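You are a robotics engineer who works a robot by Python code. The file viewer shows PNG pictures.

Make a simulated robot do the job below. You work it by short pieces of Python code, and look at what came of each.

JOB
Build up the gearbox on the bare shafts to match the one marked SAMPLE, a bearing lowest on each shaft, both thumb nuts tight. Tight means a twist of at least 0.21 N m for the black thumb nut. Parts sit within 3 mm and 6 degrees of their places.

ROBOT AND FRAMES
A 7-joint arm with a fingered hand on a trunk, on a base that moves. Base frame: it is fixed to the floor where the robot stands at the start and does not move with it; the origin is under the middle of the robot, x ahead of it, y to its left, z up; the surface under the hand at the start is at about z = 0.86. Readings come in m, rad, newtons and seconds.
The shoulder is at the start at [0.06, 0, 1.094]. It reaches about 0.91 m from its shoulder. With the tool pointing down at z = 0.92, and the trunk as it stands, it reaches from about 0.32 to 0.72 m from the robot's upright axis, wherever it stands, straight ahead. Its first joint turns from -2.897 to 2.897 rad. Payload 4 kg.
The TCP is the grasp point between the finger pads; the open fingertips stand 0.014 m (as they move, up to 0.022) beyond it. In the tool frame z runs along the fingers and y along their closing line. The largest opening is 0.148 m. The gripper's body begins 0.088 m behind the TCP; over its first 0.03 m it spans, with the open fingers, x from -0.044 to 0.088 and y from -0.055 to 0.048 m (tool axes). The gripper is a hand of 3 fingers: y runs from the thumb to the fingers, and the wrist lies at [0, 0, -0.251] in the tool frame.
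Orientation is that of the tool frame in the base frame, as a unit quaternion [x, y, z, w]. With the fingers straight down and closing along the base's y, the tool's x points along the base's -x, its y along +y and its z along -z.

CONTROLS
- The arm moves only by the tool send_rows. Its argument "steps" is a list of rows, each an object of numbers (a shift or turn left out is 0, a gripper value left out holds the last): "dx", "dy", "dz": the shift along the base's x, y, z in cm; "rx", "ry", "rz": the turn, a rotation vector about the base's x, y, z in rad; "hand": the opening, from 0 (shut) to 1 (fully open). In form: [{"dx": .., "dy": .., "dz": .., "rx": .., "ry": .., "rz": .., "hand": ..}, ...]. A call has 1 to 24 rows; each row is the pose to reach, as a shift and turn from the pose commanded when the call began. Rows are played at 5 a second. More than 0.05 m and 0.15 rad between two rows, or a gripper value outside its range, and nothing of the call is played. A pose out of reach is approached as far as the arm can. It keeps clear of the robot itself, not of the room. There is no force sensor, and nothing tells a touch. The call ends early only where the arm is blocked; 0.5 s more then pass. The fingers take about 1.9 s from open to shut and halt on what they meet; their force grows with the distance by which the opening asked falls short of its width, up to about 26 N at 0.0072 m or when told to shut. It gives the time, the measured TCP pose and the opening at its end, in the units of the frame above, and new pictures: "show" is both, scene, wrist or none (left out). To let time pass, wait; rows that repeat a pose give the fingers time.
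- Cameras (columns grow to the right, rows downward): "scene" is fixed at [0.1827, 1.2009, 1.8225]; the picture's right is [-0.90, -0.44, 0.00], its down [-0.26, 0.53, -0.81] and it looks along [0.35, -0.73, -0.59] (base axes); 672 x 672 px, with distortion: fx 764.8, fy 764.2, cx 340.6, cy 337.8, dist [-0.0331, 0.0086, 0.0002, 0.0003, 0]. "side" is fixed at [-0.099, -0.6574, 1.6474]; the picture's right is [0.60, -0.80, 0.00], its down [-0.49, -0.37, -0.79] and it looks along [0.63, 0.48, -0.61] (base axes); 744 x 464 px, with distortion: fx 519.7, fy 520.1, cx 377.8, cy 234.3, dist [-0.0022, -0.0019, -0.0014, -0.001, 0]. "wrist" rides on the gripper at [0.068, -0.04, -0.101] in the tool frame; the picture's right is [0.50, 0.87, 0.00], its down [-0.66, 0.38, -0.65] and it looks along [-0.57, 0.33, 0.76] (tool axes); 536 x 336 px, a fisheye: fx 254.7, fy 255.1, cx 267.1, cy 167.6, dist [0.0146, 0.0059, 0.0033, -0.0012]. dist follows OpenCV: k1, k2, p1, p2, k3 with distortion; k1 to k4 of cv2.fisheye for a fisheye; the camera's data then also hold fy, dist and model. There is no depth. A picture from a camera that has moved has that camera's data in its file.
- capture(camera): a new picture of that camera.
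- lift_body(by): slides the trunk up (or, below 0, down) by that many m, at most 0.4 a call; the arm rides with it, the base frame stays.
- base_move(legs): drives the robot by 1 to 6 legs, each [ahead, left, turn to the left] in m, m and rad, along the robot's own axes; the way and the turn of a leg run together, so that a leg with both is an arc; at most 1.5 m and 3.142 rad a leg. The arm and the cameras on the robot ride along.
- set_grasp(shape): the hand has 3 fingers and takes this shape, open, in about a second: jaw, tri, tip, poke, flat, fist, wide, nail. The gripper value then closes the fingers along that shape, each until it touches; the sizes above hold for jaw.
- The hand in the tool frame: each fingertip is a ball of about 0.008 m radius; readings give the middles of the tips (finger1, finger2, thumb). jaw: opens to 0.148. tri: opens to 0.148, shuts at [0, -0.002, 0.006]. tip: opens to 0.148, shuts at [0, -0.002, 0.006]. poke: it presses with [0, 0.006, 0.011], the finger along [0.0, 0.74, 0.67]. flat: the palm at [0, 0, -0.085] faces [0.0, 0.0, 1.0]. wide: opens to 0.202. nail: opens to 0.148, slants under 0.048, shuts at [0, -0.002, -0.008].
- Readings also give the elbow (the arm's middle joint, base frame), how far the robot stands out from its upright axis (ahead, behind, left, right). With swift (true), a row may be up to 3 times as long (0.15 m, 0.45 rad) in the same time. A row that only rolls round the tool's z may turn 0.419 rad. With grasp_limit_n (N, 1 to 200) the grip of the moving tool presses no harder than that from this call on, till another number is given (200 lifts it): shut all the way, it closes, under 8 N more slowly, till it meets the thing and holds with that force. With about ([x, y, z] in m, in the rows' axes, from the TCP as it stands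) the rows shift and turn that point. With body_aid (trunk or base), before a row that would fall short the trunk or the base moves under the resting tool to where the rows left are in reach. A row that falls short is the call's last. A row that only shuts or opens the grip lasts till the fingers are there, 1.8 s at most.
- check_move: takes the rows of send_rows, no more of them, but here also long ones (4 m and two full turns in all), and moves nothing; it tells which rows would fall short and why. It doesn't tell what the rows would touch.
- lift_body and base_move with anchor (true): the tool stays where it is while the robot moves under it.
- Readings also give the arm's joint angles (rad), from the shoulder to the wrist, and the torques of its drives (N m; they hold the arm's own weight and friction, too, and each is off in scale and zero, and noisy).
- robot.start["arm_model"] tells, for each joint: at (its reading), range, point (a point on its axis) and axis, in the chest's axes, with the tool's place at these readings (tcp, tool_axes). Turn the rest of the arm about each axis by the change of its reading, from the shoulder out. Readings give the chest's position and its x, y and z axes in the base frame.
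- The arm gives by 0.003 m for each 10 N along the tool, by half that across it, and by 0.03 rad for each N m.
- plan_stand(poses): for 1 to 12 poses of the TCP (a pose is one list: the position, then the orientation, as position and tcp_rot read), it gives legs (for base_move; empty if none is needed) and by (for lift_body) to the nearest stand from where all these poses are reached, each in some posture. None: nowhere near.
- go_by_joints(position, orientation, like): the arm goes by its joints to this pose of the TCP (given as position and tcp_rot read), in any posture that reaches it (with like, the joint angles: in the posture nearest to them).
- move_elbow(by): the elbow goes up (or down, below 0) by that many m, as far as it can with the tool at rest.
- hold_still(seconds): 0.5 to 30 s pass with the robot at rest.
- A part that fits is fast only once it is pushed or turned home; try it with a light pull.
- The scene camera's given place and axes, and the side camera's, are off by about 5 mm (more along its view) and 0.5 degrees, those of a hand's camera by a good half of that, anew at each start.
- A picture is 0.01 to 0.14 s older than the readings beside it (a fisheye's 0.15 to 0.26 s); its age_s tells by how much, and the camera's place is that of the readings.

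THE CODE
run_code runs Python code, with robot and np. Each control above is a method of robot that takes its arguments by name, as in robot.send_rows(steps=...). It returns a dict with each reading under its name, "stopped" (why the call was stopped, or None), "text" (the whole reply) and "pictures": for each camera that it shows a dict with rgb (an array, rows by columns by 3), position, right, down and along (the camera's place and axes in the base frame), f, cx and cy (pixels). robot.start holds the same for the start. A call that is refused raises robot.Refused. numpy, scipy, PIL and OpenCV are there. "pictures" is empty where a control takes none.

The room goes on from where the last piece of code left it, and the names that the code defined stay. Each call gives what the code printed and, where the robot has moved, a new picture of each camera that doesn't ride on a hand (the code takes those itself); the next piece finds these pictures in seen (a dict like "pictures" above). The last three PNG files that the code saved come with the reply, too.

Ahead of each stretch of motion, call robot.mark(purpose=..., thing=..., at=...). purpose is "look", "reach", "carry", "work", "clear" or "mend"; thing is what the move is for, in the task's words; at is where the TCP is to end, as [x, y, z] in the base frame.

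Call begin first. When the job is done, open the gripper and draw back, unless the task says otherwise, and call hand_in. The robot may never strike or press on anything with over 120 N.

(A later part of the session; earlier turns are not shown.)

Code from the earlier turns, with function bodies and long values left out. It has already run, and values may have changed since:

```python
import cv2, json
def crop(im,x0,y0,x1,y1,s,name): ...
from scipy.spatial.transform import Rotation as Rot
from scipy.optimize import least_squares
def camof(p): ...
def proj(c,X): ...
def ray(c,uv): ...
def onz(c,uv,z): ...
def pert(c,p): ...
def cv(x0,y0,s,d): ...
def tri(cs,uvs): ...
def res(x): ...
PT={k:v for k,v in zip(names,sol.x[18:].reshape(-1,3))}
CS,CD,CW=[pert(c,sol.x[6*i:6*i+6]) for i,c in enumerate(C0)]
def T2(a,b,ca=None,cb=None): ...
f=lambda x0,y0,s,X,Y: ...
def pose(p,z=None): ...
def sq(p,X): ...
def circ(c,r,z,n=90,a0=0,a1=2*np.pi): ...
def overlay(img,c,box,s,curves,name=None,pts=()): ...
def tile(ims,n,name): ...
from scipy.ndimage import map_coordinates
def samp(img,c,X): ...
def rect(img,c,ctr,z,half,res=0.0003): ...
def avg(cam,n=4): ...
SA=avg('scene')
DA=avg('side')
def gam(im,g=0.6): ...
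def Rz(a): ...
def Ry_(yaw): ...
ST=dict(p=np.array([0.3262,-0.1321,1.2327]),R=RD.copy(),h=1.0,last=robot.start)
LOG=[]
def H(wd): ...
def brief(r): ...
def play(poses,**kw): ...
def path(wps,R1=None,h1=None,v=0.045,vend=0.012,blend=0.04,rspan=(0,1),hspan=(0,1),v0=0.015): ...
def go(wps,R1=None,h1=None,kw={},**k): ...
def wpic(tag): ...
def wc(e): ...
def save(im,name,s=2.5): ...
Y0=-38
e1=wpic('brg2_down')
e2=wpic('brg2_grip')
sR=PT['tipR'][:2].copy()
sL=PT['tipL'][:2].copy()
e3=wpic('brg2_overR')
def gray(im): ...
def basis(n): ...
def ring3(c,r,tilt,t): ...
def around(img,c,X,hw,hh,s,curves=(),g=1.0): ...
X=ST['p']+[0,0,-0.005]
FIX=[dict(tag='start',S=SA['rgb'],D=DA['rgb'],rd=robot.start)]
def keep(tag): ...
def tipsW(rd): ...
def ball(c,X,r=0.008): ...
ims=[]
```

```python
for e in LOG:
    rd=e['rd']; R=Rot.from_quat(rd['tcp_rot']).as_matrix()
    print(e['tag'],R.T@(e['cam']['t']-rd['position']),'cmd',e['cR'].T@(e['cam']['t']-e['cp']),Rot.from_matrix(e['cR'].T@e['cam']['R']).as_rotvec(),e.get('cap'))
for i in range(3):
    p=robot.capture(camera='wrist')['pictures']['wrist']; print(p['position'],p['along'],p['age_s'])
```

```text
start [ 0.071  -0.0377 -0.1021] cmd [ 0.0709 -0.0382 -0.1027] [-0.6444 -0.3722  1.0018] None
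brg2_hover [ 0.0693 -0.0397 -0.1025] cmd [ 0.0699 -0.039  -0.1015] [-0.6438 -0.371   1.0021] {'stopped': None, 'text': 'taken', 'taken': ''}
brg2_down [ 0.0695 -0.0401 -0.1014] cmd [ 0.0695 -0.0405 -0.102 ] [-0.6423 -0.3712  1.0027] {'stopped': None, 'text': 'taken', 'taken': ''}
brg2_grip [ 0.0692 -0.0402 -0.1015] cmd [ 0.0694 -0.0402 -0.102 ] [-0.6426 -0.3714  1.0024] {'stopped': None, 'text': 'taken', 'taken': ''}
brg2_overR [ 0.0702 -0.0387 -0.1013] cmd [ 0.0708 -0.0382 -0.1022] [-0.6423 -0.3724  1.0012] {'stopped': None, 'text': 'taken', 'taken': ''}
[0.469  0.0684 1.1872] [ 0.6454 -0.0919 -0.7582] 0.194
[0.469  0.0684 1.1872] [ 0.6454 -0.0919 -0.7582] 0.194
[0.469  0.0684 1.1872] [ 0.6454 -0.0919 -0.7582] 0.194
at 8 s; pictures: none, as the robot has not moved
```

```python
from scipy.ndimage import gaussian_filter
from scipy.optimize import minimize
def fingermask(rgb):
    im=rgb.astype(float); m=(im[...,2]>im[...,0]*1.25+6)&(im[...,1]>im[...,0]*1.15+3)&(im[...,2]<im[...,1]*1.55)&(im[...,2]>45)
    m=cv2.morphologyEx(m.astype(np.uint8),cv2.MORPH_OPEN,np.ones((3,3),np.uint8))
    return cv2.dilate(m,np.ones((5,5),np.uint8))>0
def fitrings(rgb,c,ctr,rings,tilt=(0,0),free='xy',search=(3,2,1.5,1.2),mask=None,G=None,thr=8,freer=False,ang=None):
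    """rings: list of (radius, dz, polarity) polarity +1: brighter outside. returns centre, tilt, radii, rms, n, points"""
    G=gray(rgb) if G is None else G
    x=np.r_[ctr,tilt,[r[0] for r in rings]].astype(float)
    idx=[i for i,k in enumerate('xyzab') if k in free]+(list(range(5,5+len(rings))) if freer else [])
    t0=np.linspace(0,2*np.pi,120,endpoint=False) if ang is None else np.radians(np.linspace(ang[0],ang[1],120))
    def pts(x,j,t,dr=0):
        n=basis(np.array([x[3],x[4],1.]))[2]
        return proj(c,ring3(x[:3]+n*rings[j][1],x[5+j]+dr,x[3:5],t))
    for s in search:
        obs=[]
        for j,(r,dz,pol) in enumerate(rings):
            p=pts(x,j,t0); tg=pts(x,j,t0+1e-3)-p; tg/=np.linalg.norm(tg,axis=1)[:,None]; nr=np.stack([tg[:,1],-tg[:,0]],1)
            nr*=np.sign(((pts(x,j,t0,1e-4)-p)*nr).sum(1))[:,None]
            d=np.arange(-s-0.5,s+0.51,0.1); Q=p[:,None]+d[None,:,None]*nr[:,None]
            V=map_coordinates(G,[Q[...,1],Q[...,0]],order=3,mode='nearest'); g=pol*(V[:,10:]-V[:,:-10]); dd=d[5:-5]
            k=g.argmax(1); ok=(g.max(1)>thr)&(k>0)&(k<len(dd)-1); q=p+dd[k][:,None]*nr
            ok&=(q[:,0]>1)&(q[:,1]>1)&(q[:,0]<G.shape[1]-2)&(q[:,1]<G.shape[0]-2)
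            if mask is not None:
                qi=np.clip(np.round(q).astype(int),0,[G.shape[1]-1,G.shape[0]-1]); ok&=~mask[qi[:,1],qi[:,0]]
            obs.append((j,t0[ok],q[ok],nr[ok]))
        def rs(y):
            xx=x.copy(); xx[idx]=y
            return np.concatenate([((pts(xx,j,t)-q)*nr).sum(1) for j,t,q,nr in obs if len(t)])
        so=least_squares(rs,x[idx],loss='cauchy',f_scale=0.3,x_scale=np.array([1e-3]*3+[0.05]*2+[1e-3]*len(rings))[idx]); x[idx]=so.x
    return dict(c=x[:3].copy(),tilt=x[3:5].copy(),r=x[5:].copy(),med=float(np.median(np.abs(so.fun))),n=len(so.fun),rings=rings)
def ringcurves(F):
    n=basis(np.array([*F['tilt'],1.]))[2]
    return [ring3(F['c']+n*rg[1],r,F['tilt'],np.linspace(0,2*np.pi,80)) for r,rg in zip(F['r'],F['rings'])]
def show(F): print({k:(np.round(v,4) if k!='rings' else '') for k,v in F.items()})
BR=[(0.0087,0,1),(0.0103,0,-1),(0.0137,0,1),(0.0158,0,-1)]
F1=fitrings(e1['rgb'],wc(e1),PT['brg2']+[0,-0.0005,0],BR,freer=True); show(F1)
BR=[(r,0,g[2]) for r,g in zip(F1['r'],BR)]
F1b=fitrings(e1['rgb'],wc(e1),F1['c'],BR,free='xyzab'); show(F1b)
F2=fitrings(e2['rgb'],wc(e2),F1['c']+[0,-0.0015,0],BR,free='xyzab',mask=fingermask(e2['rgb'])); show(F2)
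c3=wc(e3); c0=onz(c3,(262.5,141.5),1.077)[0]
best=None
for tx in (-0.3,-0.15,0):
  for ty in (-0.4,-0.2,0.2):
    F=fitrings(e3['rgb'],c3,c0,BR,tilt=(tx,ty),free='xyzab',mask=fingermask(e3['rgb']),search=(2.5,2,2,1.5,1.2)); 
    if best is None or F['n']/(F['med']+.05)>best['n']/(best['med']+.05): best=F
F3=best; show(F3)
tile([overlay(e['rgb'],wc(e),(215,85,315,185),6.6,ringcurves(F)) for e,F in ((e1,F1),(e2,F2),(e3,F3))]+[overlay(e3['rgb'],c3,(320,70,400,150),8.25,[])],2,'a.png')
```

```text
{'c': array([ 0.588 , -0.077 ,  0.8736]), 'tilt': array([0., 0.]), 'r': array([0.0091, 0.0104, 0.0135, 0.0156]), 'med': np.float64(0.1051), 'n': np.int64(467), 'rings': ''}
{'c': array([ 0.5881, -0.077 ,  0.8734]), 'tilt': array([-0.0065,  0.0009]), 'r': array([0.0091, 0.0104, 0.0135, 0.0156]), 'med': np.float64(0.1014), 'n': np.int64(467), 'rings': ''}
{'c': array([ 0.5862, -0.078 ,  0.8757]), 'tilt': array([-0.043 , -0.0582]), 'r': array([0.0091, 0.0104, 0.0135, 0.0156]), 'med': np.float64(0.1746), 'n': np.int64(373), 'rings': ''}
{'c': array([0.5476, 0.0538, 1.0758]), 'tilt': array([-0.8655, -0.269 ]), 'r': array([0.0091, 0.0104, 0.0135, 0.0156]), 'med': np.float64(0.3065), 'n': np.int64(202), 'rings': ''}
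at 8 s; pictures: a.png
```

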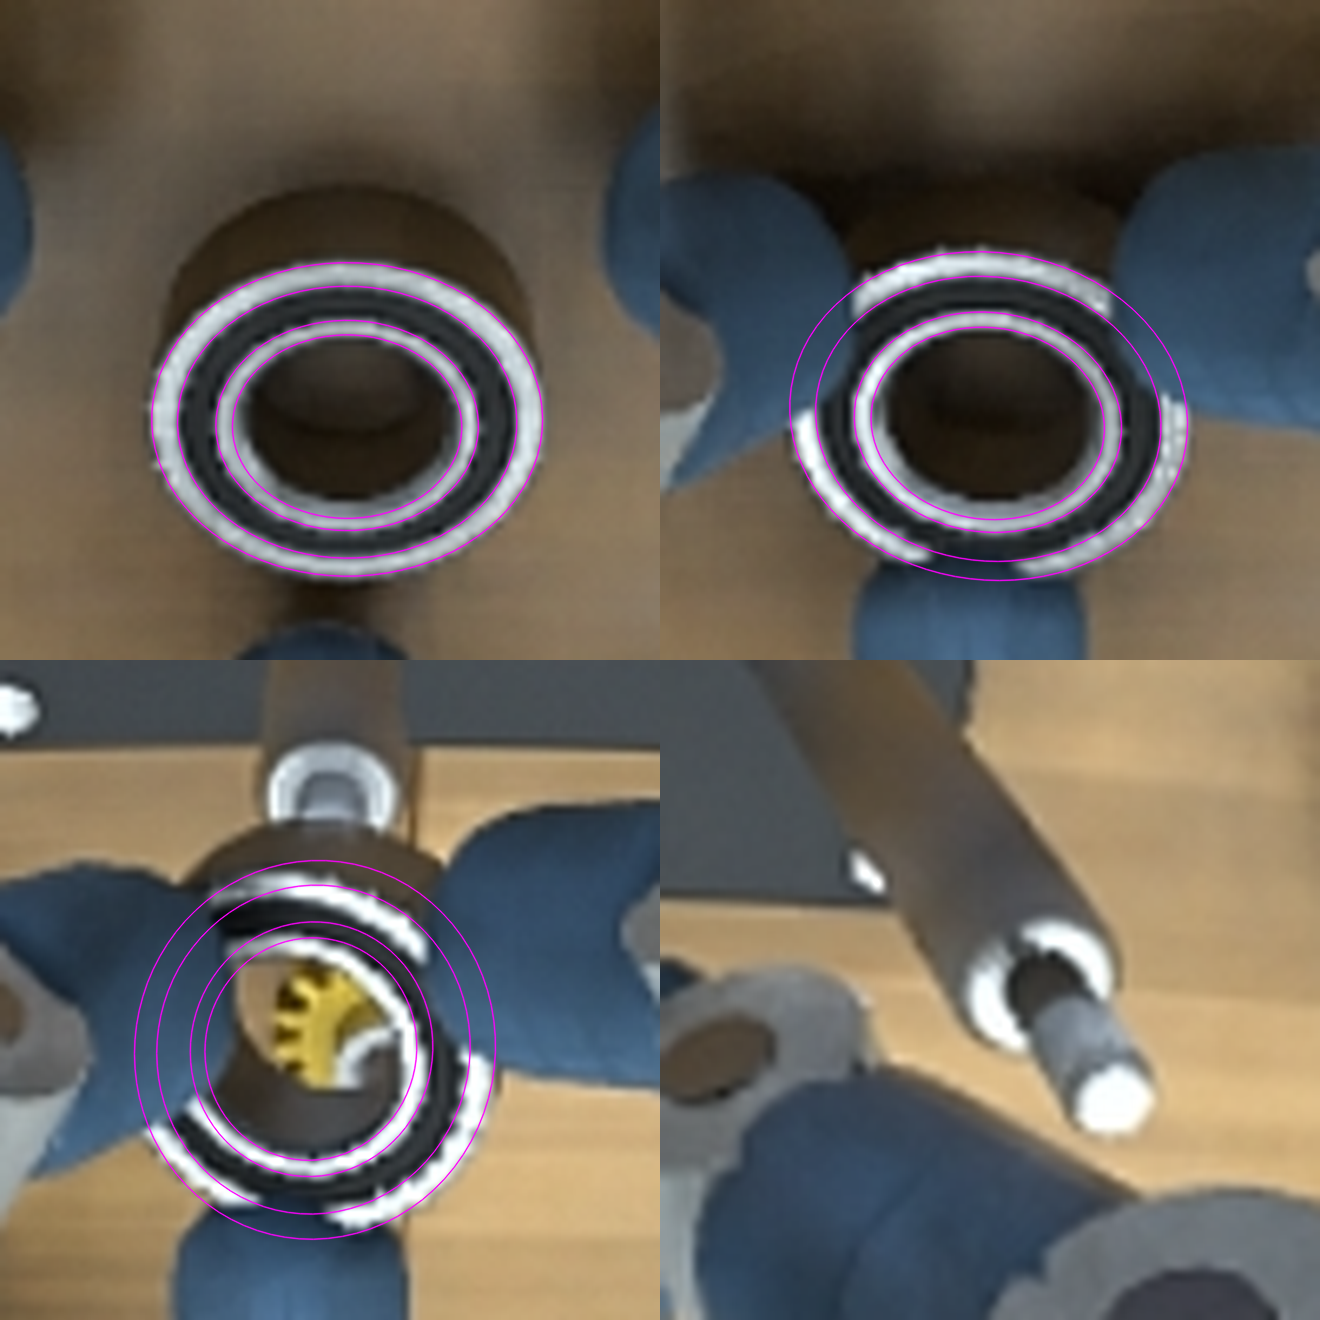

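```python
pi_=np.array([f(215,85,6.6,x,y-660) for x,y in [(240,947),(290,943),(350,965),(395,1010),(413,1060),(400,1120),(360,1158),(300,1168),(240,1150),(195,1110)]])
po_=np.array([f(215,85,6.6,x,y-660) for x,y in [(230,888),(290,886),(350,900),(410,940),(478,1075),(470,1130),(440,1175),(390,1210),(345,1217),(235,1198),(190,1170),(155,1135)]])
def rad(x,c,uv):
    n=basis(np.array([x[3],x[4],1.]))[2]; v=ray(c,uv); X=c['t']+v*(((x[:3]-c['t'])@n)/(v@n))[:,None]; return np.linalg.norm(X-x[:3],axis=1)
so=least_squares(lambda x:np.r_[rad(x,c3,pi_)-0.00975,rad(x,c3,po_)-0.01455]*1000,np.r_[c0,0,-0.2],x_scale=[.001]*3+[.05]*2); print(so.x,so.fun.round(1))
F3=fitrings(e3['rgb'],c3,so.x[:3],BR,tilt=so.x[3:5],free='xyzab',mask=fingermask(e3['rgb']),search=(1.2,1,1)); show(F3)
SH=[(0.0063,0,-1)]
GR=fitrings(e3['rgb'],c3,np.r_[sR,1.032],SH,free='xy',freer=True,ang=(-10,190),search=(2.5,2,1.5)); show(GR)
GL=fitrings(e3['rgb'],c3,np.r_[sL,1.032],SH,free='xy',freer=True,search=(2.5,2,1.5)); show(GL)
n3=basis(np.array([*F3['tilt'],1.]))[2]
cur=ringcurves(F3)+[ring3(F3['c']-0.012*n3,0.016,F3['tilt'],np.linspace(0,2*np.pi,80))]
tile([overlay(e3['rgb'],c3,(215,85,315,185),6.6,cur+ringcurves(GR)),overlay(e3['rgb'],c3,(320,70,400,150),8.25,ringcurves(GL)+[circ(GL['c'],0.008,1.029),circ(GL['c'],0.003,1.052)]),around(FIX[1]['S'],CS,F3['c'],30,30,11,cur),around(FIX[1]['D'],CD,F3['c'],30,30,11,cur)],2,'a.png')
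```

```text
[ 0.5426  0.0533  1.084  -0.1484 -0.2573] [ 0.   0.1  0.1  0.  -0.1 -0.2 -0.1  0.   0.1  0.1 -0.1 -0.1  0.1 -0.   0.   0.1  0.   0.2 -0.1 -0.1 -0.1 -0.1]
{'c': array([0.5451, 0.0531, 1.0805]), 'tilt': array([-0.1985, -0.2389]), 'r': array([0.0091, 0.0104, 0.0135, 0.0156]), 'med': np.float64(0.2013), 'n': np.int64(277), 'rings': ''}
{'c': array([0.5474, 0.0554, 1.032 ]), 'tilt': array([0., 0.]), 'r': array([0.0062]), 'med': np.float64(0.0985), 'n': np.int64(92), 'rings': ''}
{'c': array([0.5578, 0.1263, 1.032 ]), 'tilt': array([0., 0.]), 'r': array([0.0064]), 'med': np.float64(0.1395), 'n': np.int64(89), 'rings': ''}
at 8 s; pictures: a.png
```

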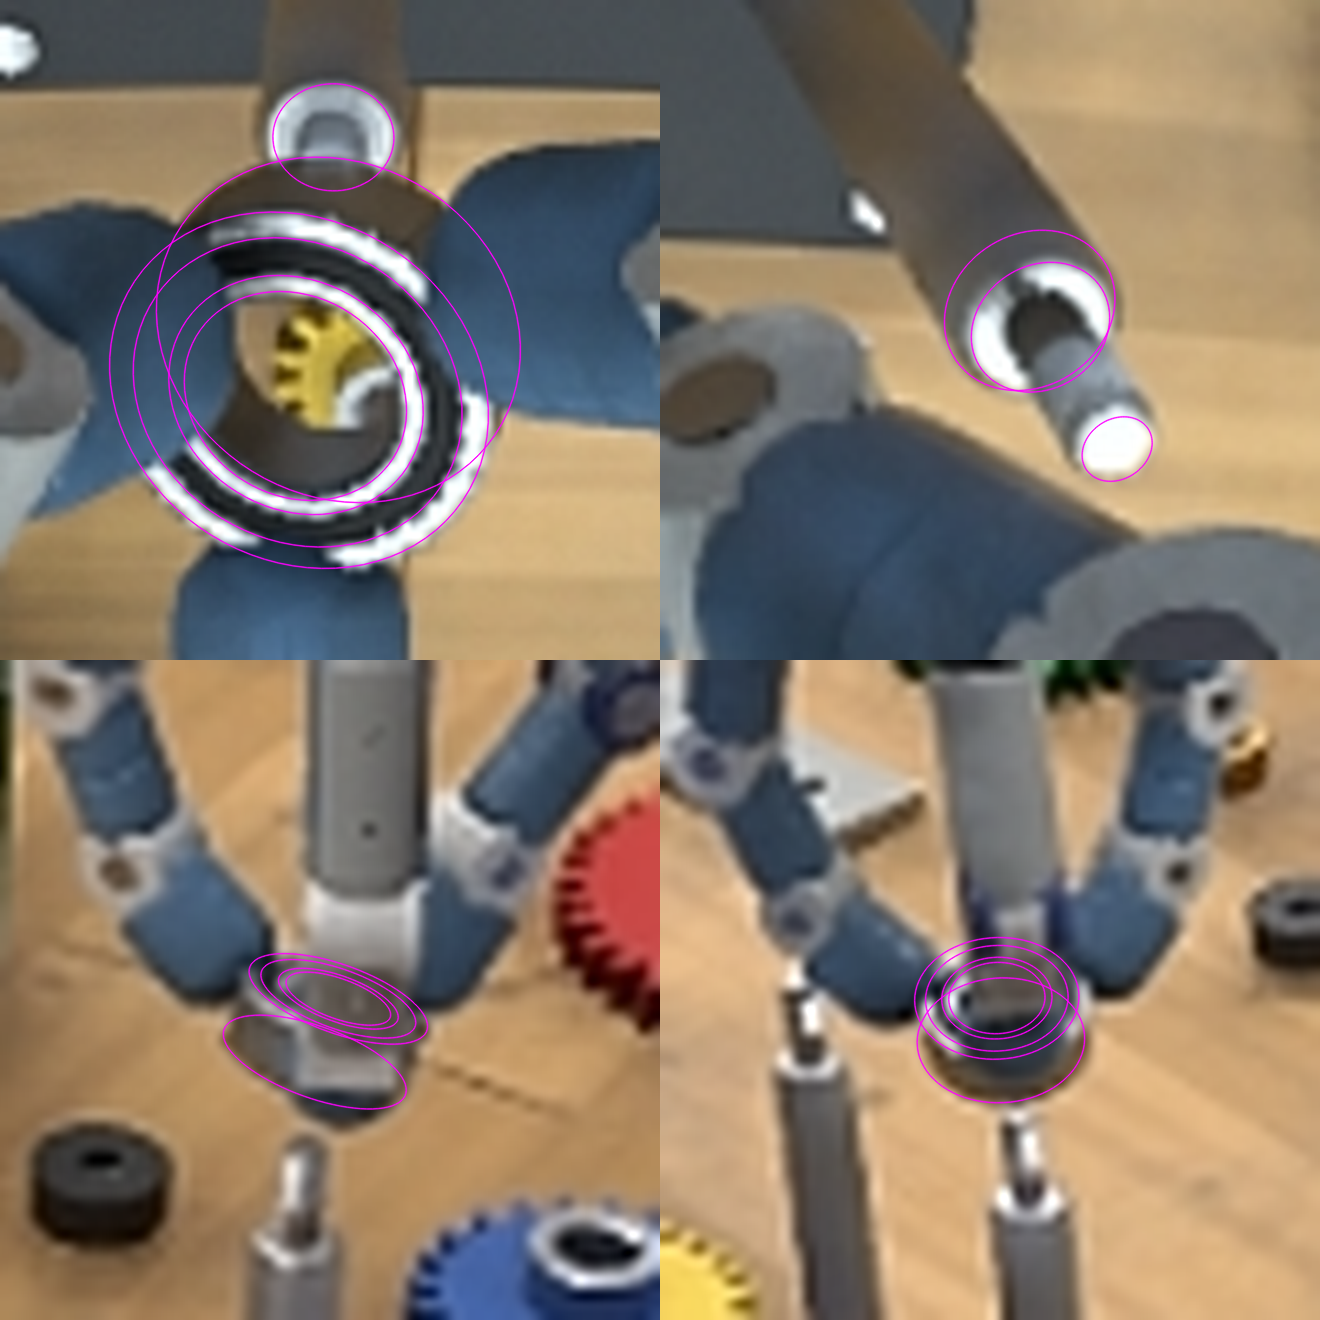

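```python
def alignR(n):
    ax=np.cross(n,[0,0,1.]); s=np.linalg.norm(ax); return Rot.from_rotvec(ax/max(s,1e-12)*np.arcsin(s)).as_matrix()
ctop=np.array([0.5457,0.0531,1.0797]); Q=alignR(n3)
inhand=ST['R'].T@(ctop-ST['p'])
R1=Q@ST['R']; tgt=np.array([0.5475,0.0554,1.069])
go([tgt-R1@inhand],R1)
e4=wpic('brg2_level'); c4=wc(e4)
F4=fitrings(e4['rgb'],c4,ST['p']+ST['R']@inhand,BR,free='xyzab',mask=fingermask(e4['rgb']),search=(2,1.5,1.2,1)); show(F4)
GR=fitrings(e4['rgb'],c4,np.r_[sR,1.032],SH,free='xy',ang=(10,170),search=(2.5,2,1.5)); show(GR)
GL=fitrings(e4['rgb'],c4,np.r_[sL,1.032],SH,free='xy',search=(2.5,2,1.5)); show(GL)
overlay(e4['rgb'],c4,(180,20,440,200),5,ringcurves(F4)+ringcurves(GR)+ringcurves(GL)+[circ(s_,0.008,0.8735) for s_ in (sR,sL)],'a.png')
```

```text
t 9.2 pos [0.5514, 0.0597, 1.0728] err mm [ 0.3  1.3 -0.3] rot err [-0.003  0.003 -0.001] w 0.0282 stopped None
   tips [[0.0176, 0.008, 0.0048], [-0.0173, 0.0081, 0.0042], [-0.0004, -0.0154, 0.0025]] q [-0.148, 0.628, 0.113, 1.157, -0.244, 1.607, -0.637] tq [-0.42, -17.21, 0.05, -6.72, -0.29, 0.3, 0.07] chest [0.0001, -0.0001, 1.0926]
{'c': array([0.5467, 0.0546, 1.0697]), 'tilt': array([0.0174, 0.0196]), 'r': array([0.0091, 0.0104, 0.0135, 0.0156]), 'med': np.float64(0.1915), 'n': np.int64(261), 'rings': ''}
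{'c': array([0.5482, 0.0548, 1.032 ]), 'tilt': array([0., 0.]), 'r': array([0.0063]), 'med': np.float64(0.0864), 'n': np.int64(17), 'rings': ''}
{'c': array([0.5584, 0.1258, 1.032 ]), 'tilt': array([0., 0.]), 'r': array([0.0063]), 'med': np.float64(0.1865), 'n': np.int64(48), 'rings': ''}
at 9 s; pictures: scene, side, a.png
```

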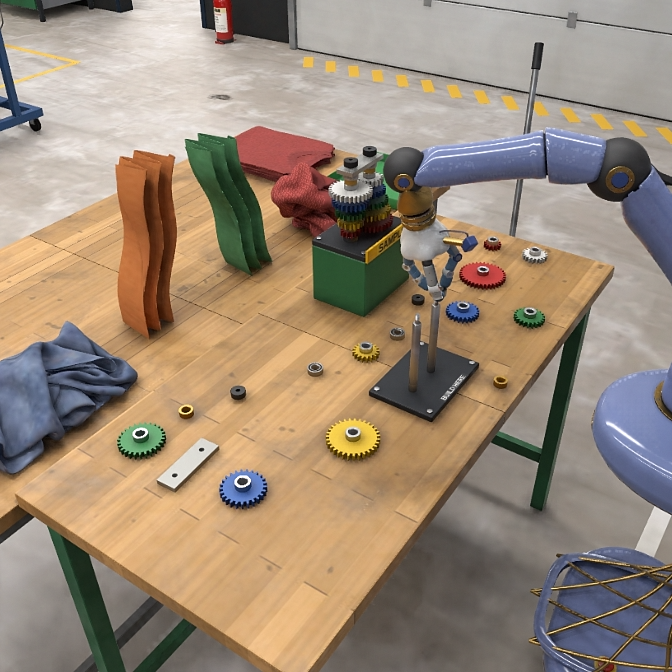

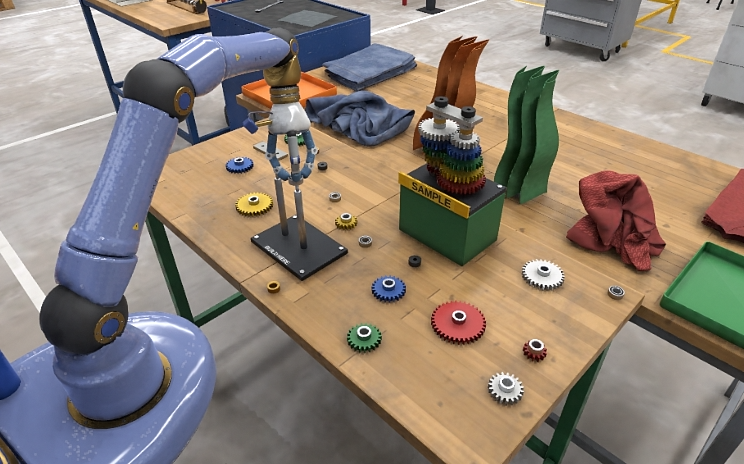

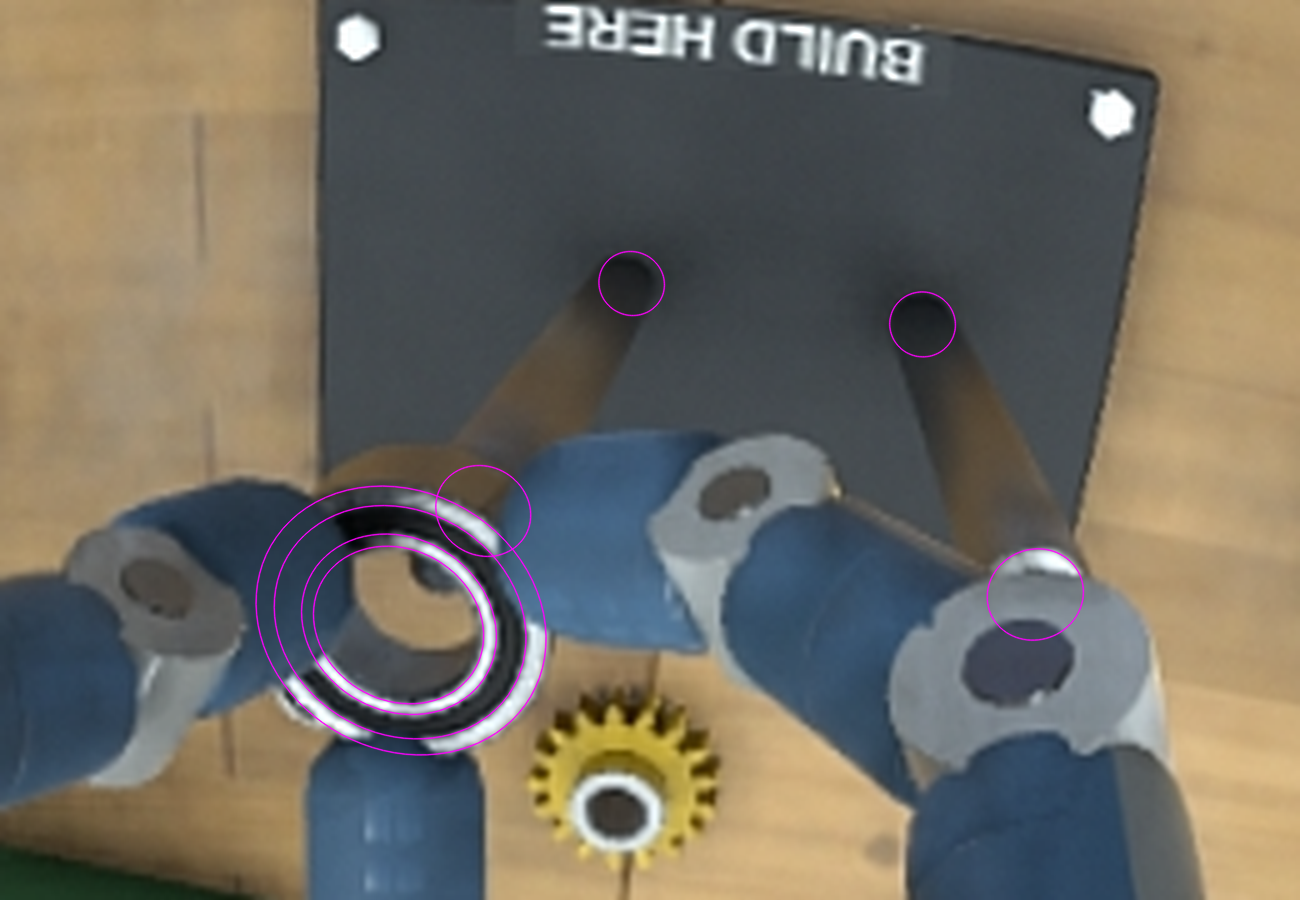

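```python
keep('brg2_level')
go([ST['p']+[0.0006,0,-0.036]],v=0.009,v0=0.009,vend=0.005)
e5=wpic('brg2_on'); c5=wc(e5)
overlay(e5['rgb'],c5,(180,20,440,200),5,[circ(sR,0.0063,1.032),circ(sR,0.003,1.052)]+[circ(s_,0.008,0.8735) for s_ in (sR,sL)],'a.png')
```

```text
t 10.6 pos [0.5515, 0.0589, 1.0374] err mm [-0.2  0.5  0.3] rot err [-0.003  0.001  0.   ] w 0.0282 stopped None
   tips [[0.0176, 0.008, 0.0048], [-0.0173, 0.0081, 0.0042], [-0.0004, -0.0154, 0.0025]] q [-0.147, 0.651, 0.112, 1.23, -0.246, 1.513, -0.618] tq [-0.18, -17.13, 0.25, -6.49, -0.28, 0.25, 0.07] chest [0.0003, -0.0, 1.0925]
at 11 s; pictures: scene, side, a.png
```

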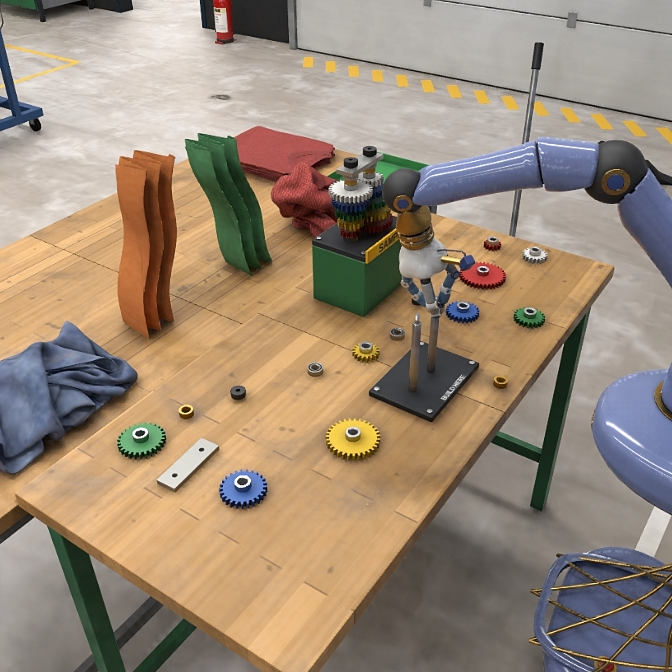

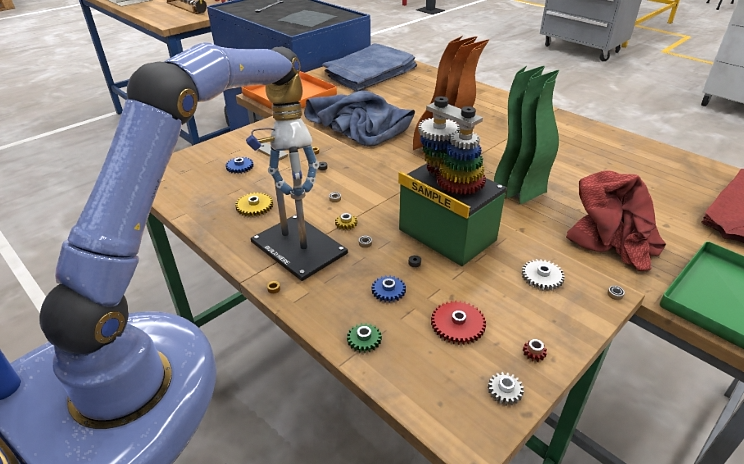

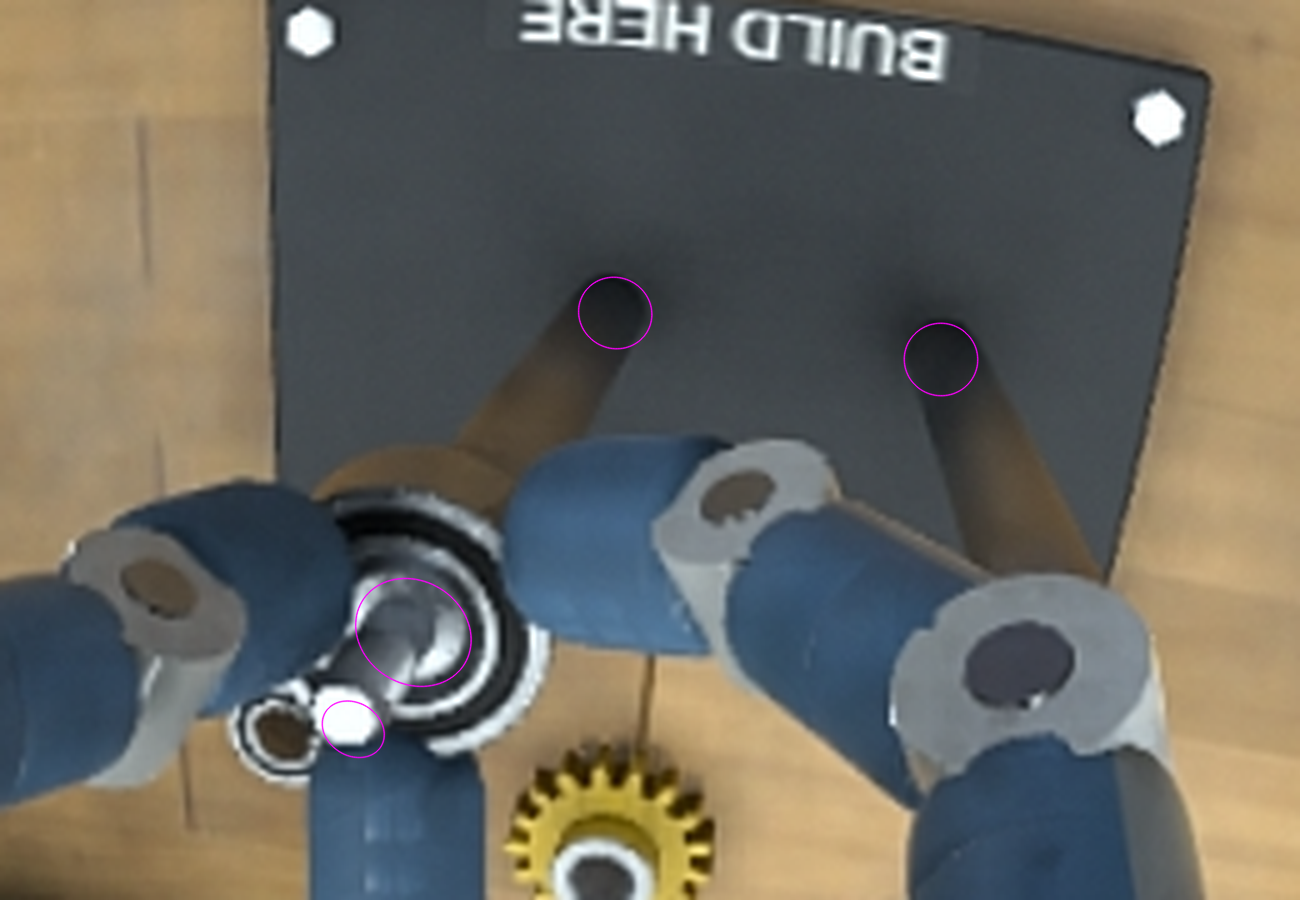

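```python
robot.mark(purpose='clear',thing='bearing',at=[float(ST['p'][0]),float(ST['p'][1]),1.095])
r=play([(ST['p'],ST['R'],H(0.046))]); brief(r)
go([ST['p']+[0,0,0.058]],Ry_(Y0),rspan=(0.0,1))
e6=wpic('after_brg2'); c6=wc(e6)
overlay(e6['rgb'],c6,(180,0,440,180),5,[circ(sR,0.0156,0.8855),circ(sR,0.0063,1.032),circ(sL,0.0063,1.032)],'a.png')
```

```text
t 12.1 pos [0.5514, 0.0588, 1.0377] err mm [-0.3  0.4  0.6] rot err [-0.003  0.001  0.   ] w 0.0468 stopped None
   tips [[0.0267, 0.0154, 0.0058], [-0.0274, 0.0155, 0.0063], [-0.0003, -0.0299, 0.0068]] q [-0.147, 0.651, 0.112, 1.23, -0.246, 1.513, -0.618] tq [-0.07, -16.48, 0.5, -6.74, -0.24, 0.27, 0.05] chest [0.0003, -0.0, 1.0925]
t 13.4 pos [0.5517, 0.0595, 1.0952] err mm [0.  1.1 0.1] rot err [-0.002  0.001 -0.001] w 0.0468 stopped None
   tips [[0.0267, 0.0154, 0.0058], [-0.0274, 0.0155, 0.0063], [-0.0006, -0.0314, 0.006]] q [-0.003, 0.431, 0.168, 1.374, -0.072, 1.342, -0.737] tq [-0.21, -13.9, 0.71, -7.01, -0.06, 0.12, 0.12] chest [0.0005, 0.0001, 1.0925]
at 13 s; pictures: scene, side, a.png
```

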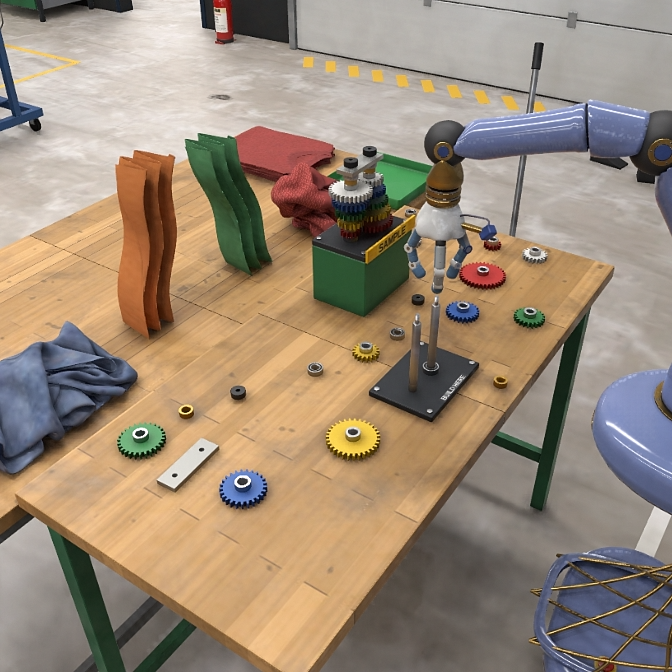

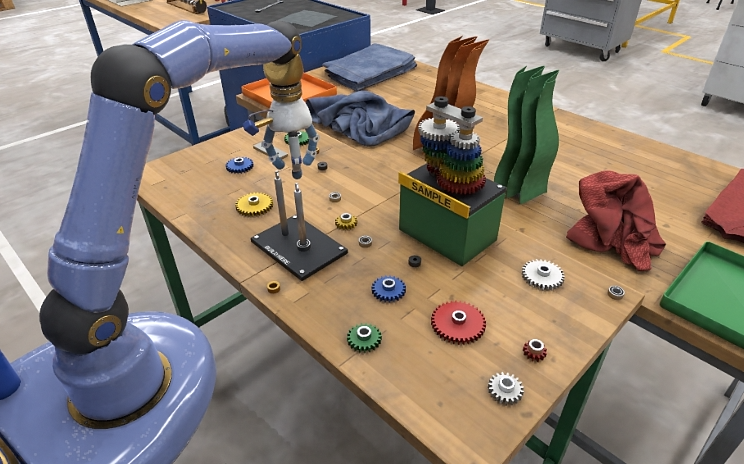

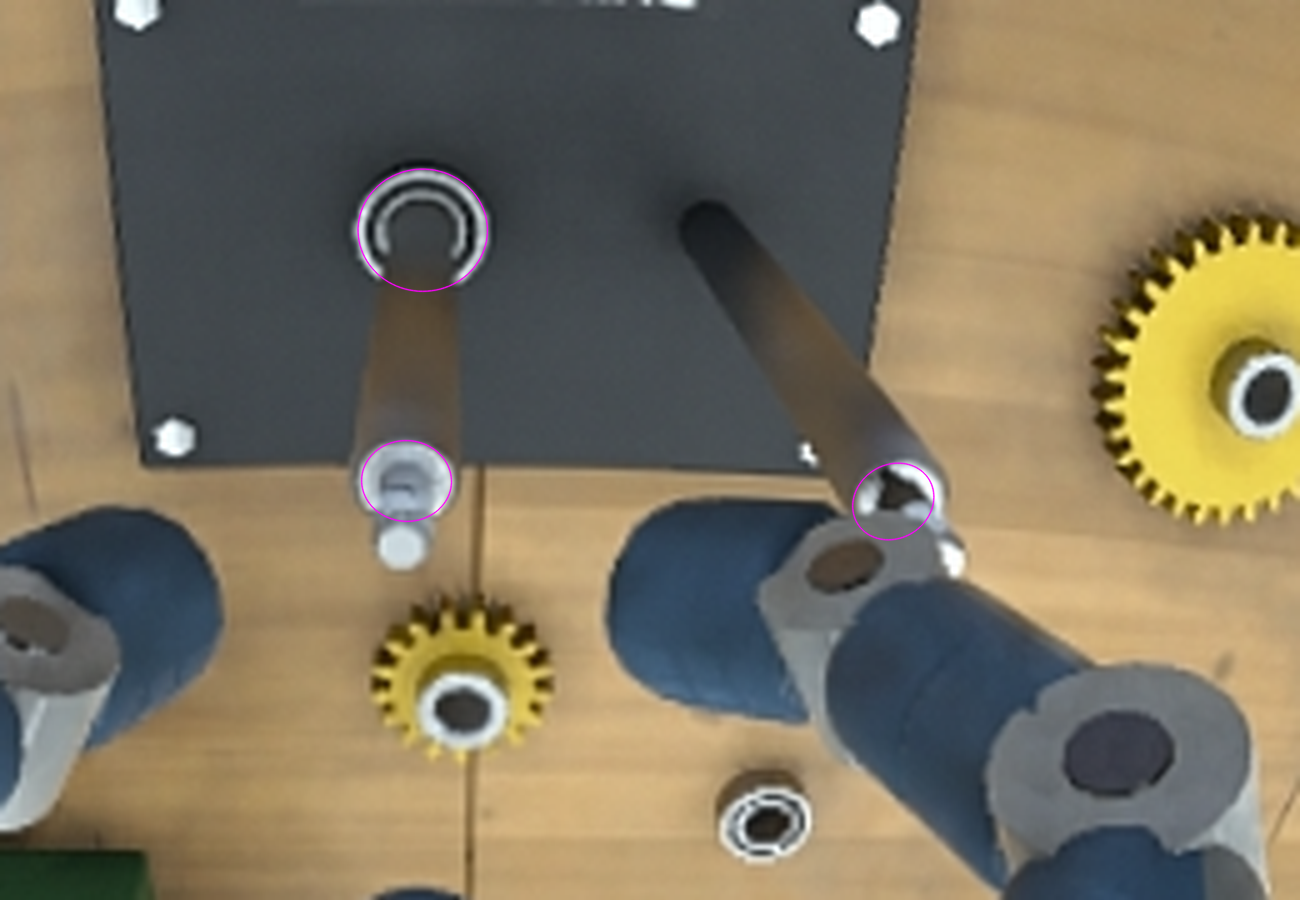

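```python
print('sign L top',T2(f(340,200,5,131,252),f(210,120,5,944,260)),'sign R top',T2(f(340,200,5,375,76),f(390,85,7,556,850)))
b=PT['brg1']+[0,-0.0003,0]
robot.mark(purpose='reach',thing='bearing',at=[float(b[0]),float(b[1]),0.875])
go([[b[0]-0.012,b[1],1.09],[b[0],b[1],0.94],[b[0],b[1],0.8752]],Ry_(-20),blend=0.07,rspan=(0,0.5),vend=0.008)
e1=wpic('brg1_down')
F1=fitrings(e1['rgb'],wc(e1),PT['brg1'],BR,free='xyz'); show(F1)
overlay(e1['rgb'],wc(e1),(150,50,390,250),4,ringcurves(F1),'a.png')
```

```text
sign L top (array([ 0.7485, -0.0739,  1.0319]), array([0.4, 0.7]), array([ 0.4, -0.6])) sign R top (array([ 0.7195, -0.2723,  1.0317]), array([-0.3, -0.5]), array([-0.3,  0.5]))
t 16.0 pos [0.6602, -0.0421, 0.8761] err mm [ 0.9 -0.2  0.9] rot err [ 0.005  0.003 -0.003] w 0.047 stopped None
   tips [[0.0267, 0.0154, 0.0058], [-0.0274, 0.0155, 0.0063], [-0.0006, -0.0314, 0.006]] q [0.155, 0.988, 0.166, 1.091, -0.154, 1.077, -1.21] tq [0.01, -20.08, 0.93, -6.28, -0.04, -0.04, 0.12] chest [0.0003, -0.0, 1.0926]
{'c': array([ 0.6586, -0.0427,  0.8761]), 'tilt': array([0., 0.]), 'r': array([0.0091, 0.0104, 0.0135, 0.0156]), 'med': np.float64(0.197), 'n': np.int64(474), 'rings': ''}
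at 16 s; pictures: scene, side, a.png
```

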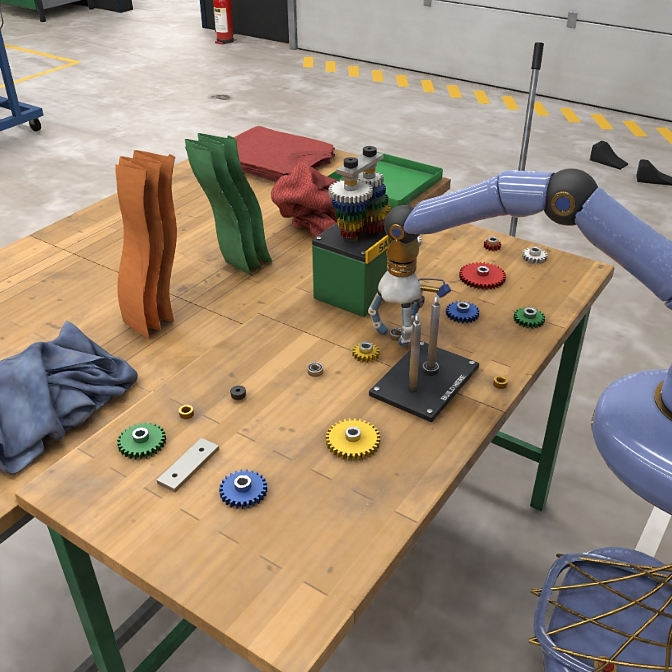

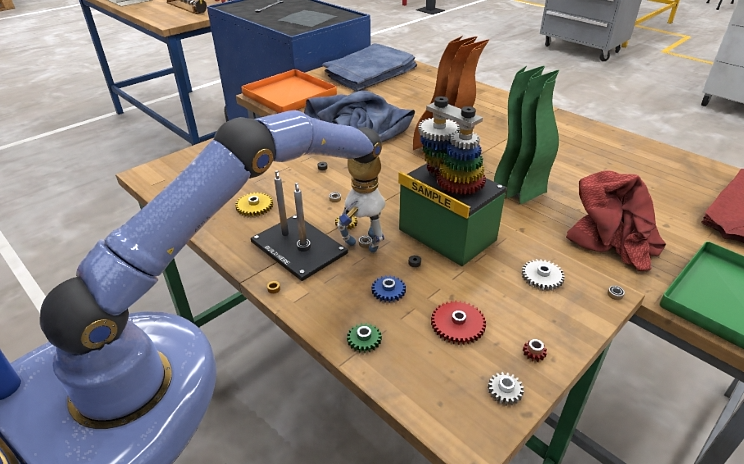

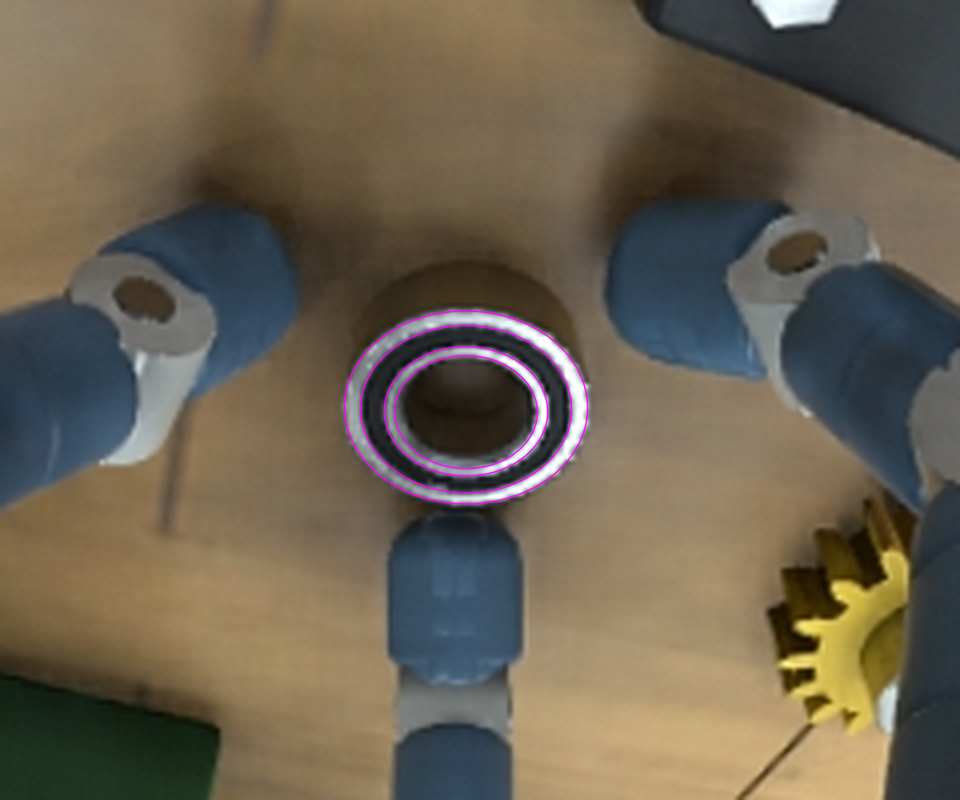

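```python
p=ST['p']+[-0.0005,-0.0003,-0.0015]
r=play([(p,ST['R'],None),(p,ST['R'],H(0.028))],grasp_limit_n=200); brief(r)
e2=wpic('brg1_grip')
F2=fitrings(e2['rgb'],wc(e2),F1['c'],BR,free='xyzab',mask=fingermask(e2['rgb'])); show(F2)
overlay(e2['rgb'],wc(e2),(150,50,390,250),4,ringcurves(F2),'a.png')
```

```text
t 17.7 pos [0.6589, -0.0424, 0.8739] err mm [ 0.1 -0.2  0.2] rot err [ 0.005  0.003 -0.003] w 0.031 stopped None
   tips [[0.0177, 0.0104, 0.0048], [-0.0195, 0.0089, 0.0052], [-0.0001, -0.0191, 0.0035]] q [0.155, 0.988, 0.166, 1.096, -0.155, 1.072, -1.21] tq [-0.21, -19.64, 0.94, -6.8, -0.05, 0.03, 0.06] chest [0.0004, -0.0001, 1.0925]
{'c': array([ 0.6582, -0.0432,  0.8749]), 'tilt': array([-0.0009, -0.0002]), 'r': array([0.0091, 0.0104, 0.0135, 0.0156]), 'med': np.float64(0.1128), 'n': np.int64(381), 'rings': ''}
at 18 s; pictures: scene, side, a.png
```

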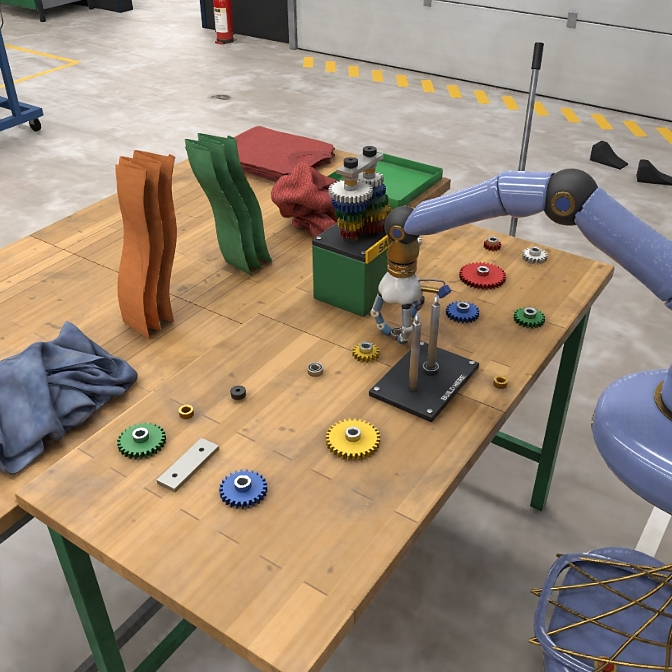

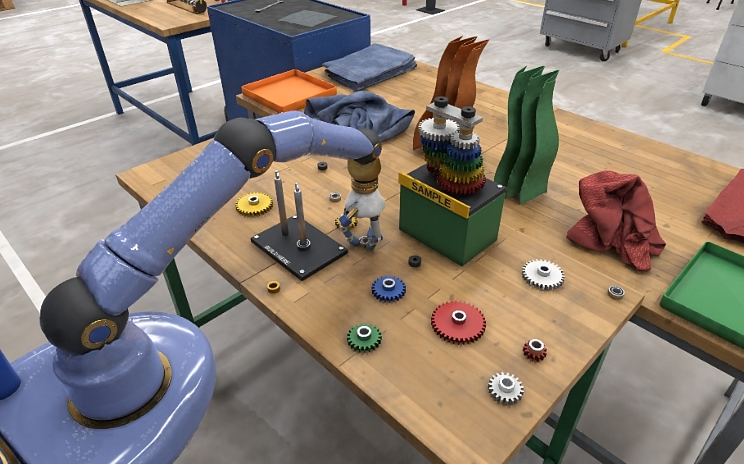

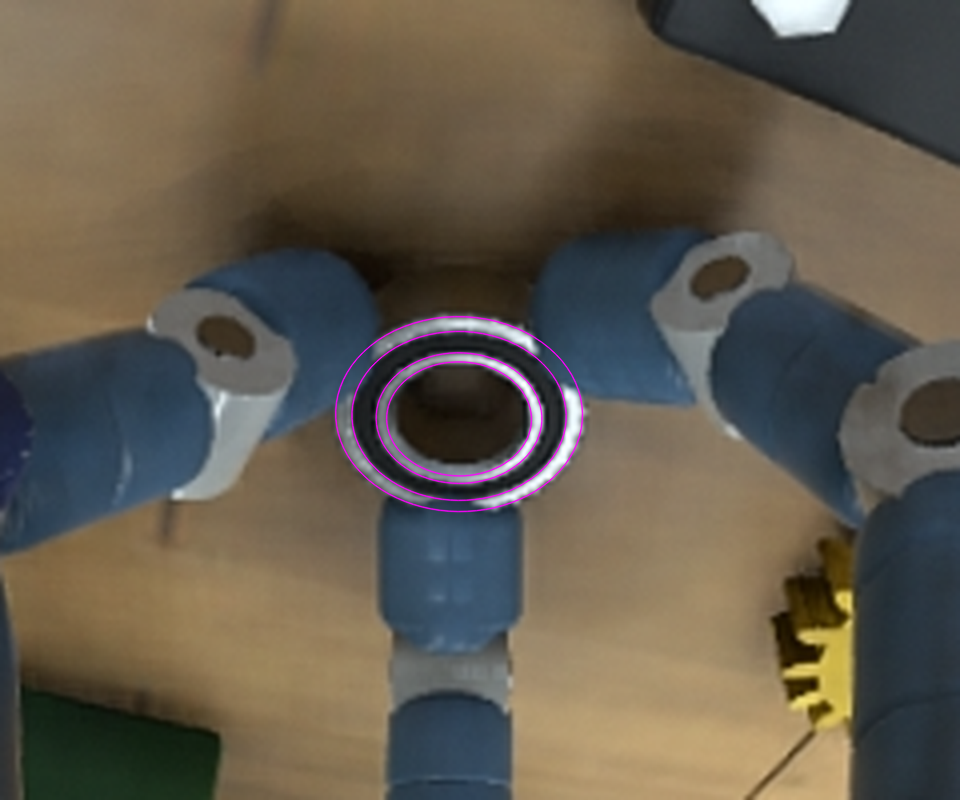

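```python
sR=np.array([0.5479,0.0549]); sL=np.array([0.5583,0.1259])
inhand=ST['R'].T@(F2['c']-ST['p']); print(inhand)
robot.mark(purpose='carry',thing='bearing onto the left shaft',at=[float(sL[0]),float(sL[1]),0.975])
R1=Ry_(Y0); tgt=np.r_[sL,1.078]-R1@inhand
go([[ST['p'][0],ST['p'][1],0.93],[0.645,-0.02,1.10],[tgt[0],tgt[1],1.10],tgt],R1,blend=0.05,v0=0.008,rspan=(0.4,0.95))
e3=wpic('brg1_overL'); c3=wc(e3)
F3=fitrings(e3['rgb'],c3,ST['p']+ST['R']@inhand,BR,free='xyzab',mask=fingermask(e3['rgb']),search=(2,1.5,1.2,1)); show(F3)
GL=fitrings(e3['rgb'],c3,np.r_[sL,1.032],SH,free='xy',ang=(110,240),search=(2.5,2,1.5)); show(GL)
GR=fitrings(e3['rgb'],c3,np.r_[sR,0.8855],BR,free='xy',search=(2,1.5)); show(GR)
overlay(e3['rgb'],c3,(130,0,390,200),5,ringcurves(F3)+ringcurves(GR)+ringcurves(GL)+[circ(sL,0.008,0.8735),circ(sR,0.0063,1.032)],'a.png')
```

```text
[ 0.0003 -0.0012 -0.0012]
t 20.8 pos [0.5592, 0.1275, 1.0767] err mm [-0.   0.9 -0.1] rot err [-0.    -0.006  0.003] w 0.0287 stopped None
   tips [[0.0203, 0.0108, 0.006], [-0.0194, 0.0107, 0.0053], [-0.0002, -0.0213, 0.006]] q [-0.131, 0.499, 0.18, 1.328, -0.089, 1.318, -0.597] tq [0.24, -15.49, 0.54, -6.65, 0.02, -0.1, 0.0] chest [0.0003, -0.0, 1.0926]
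{'c': array([0.5569, 0.1269, 1.0804]), 'tilt': array([-0.0324,  0.0761]), 'r': array([0.0091, 0.0104, 0.0135, 0.0156]), 'med': np.float64(0.2766), 'n': np.int64(36), 'rings': ''}
{'c': array([0.5584, 0.1251, 1.032 ]), 'tilt': array([0., 0.]), 'r': array([0.0063]), 'med': np.float64(0.1946), 'n': np.int64(120), 'rings': ''}
{'c': array([0.5489, 0.0538, 0.8855]), 'tilt': array([0., 0.]), 'r': array([0.0091, 0.0104, 0.0135, 0.0156]), 'med': np.float64(0.2174), 'n': np.int64(377), 'rings': ''}
at 21 s; pictures: scene, side, a.png
```

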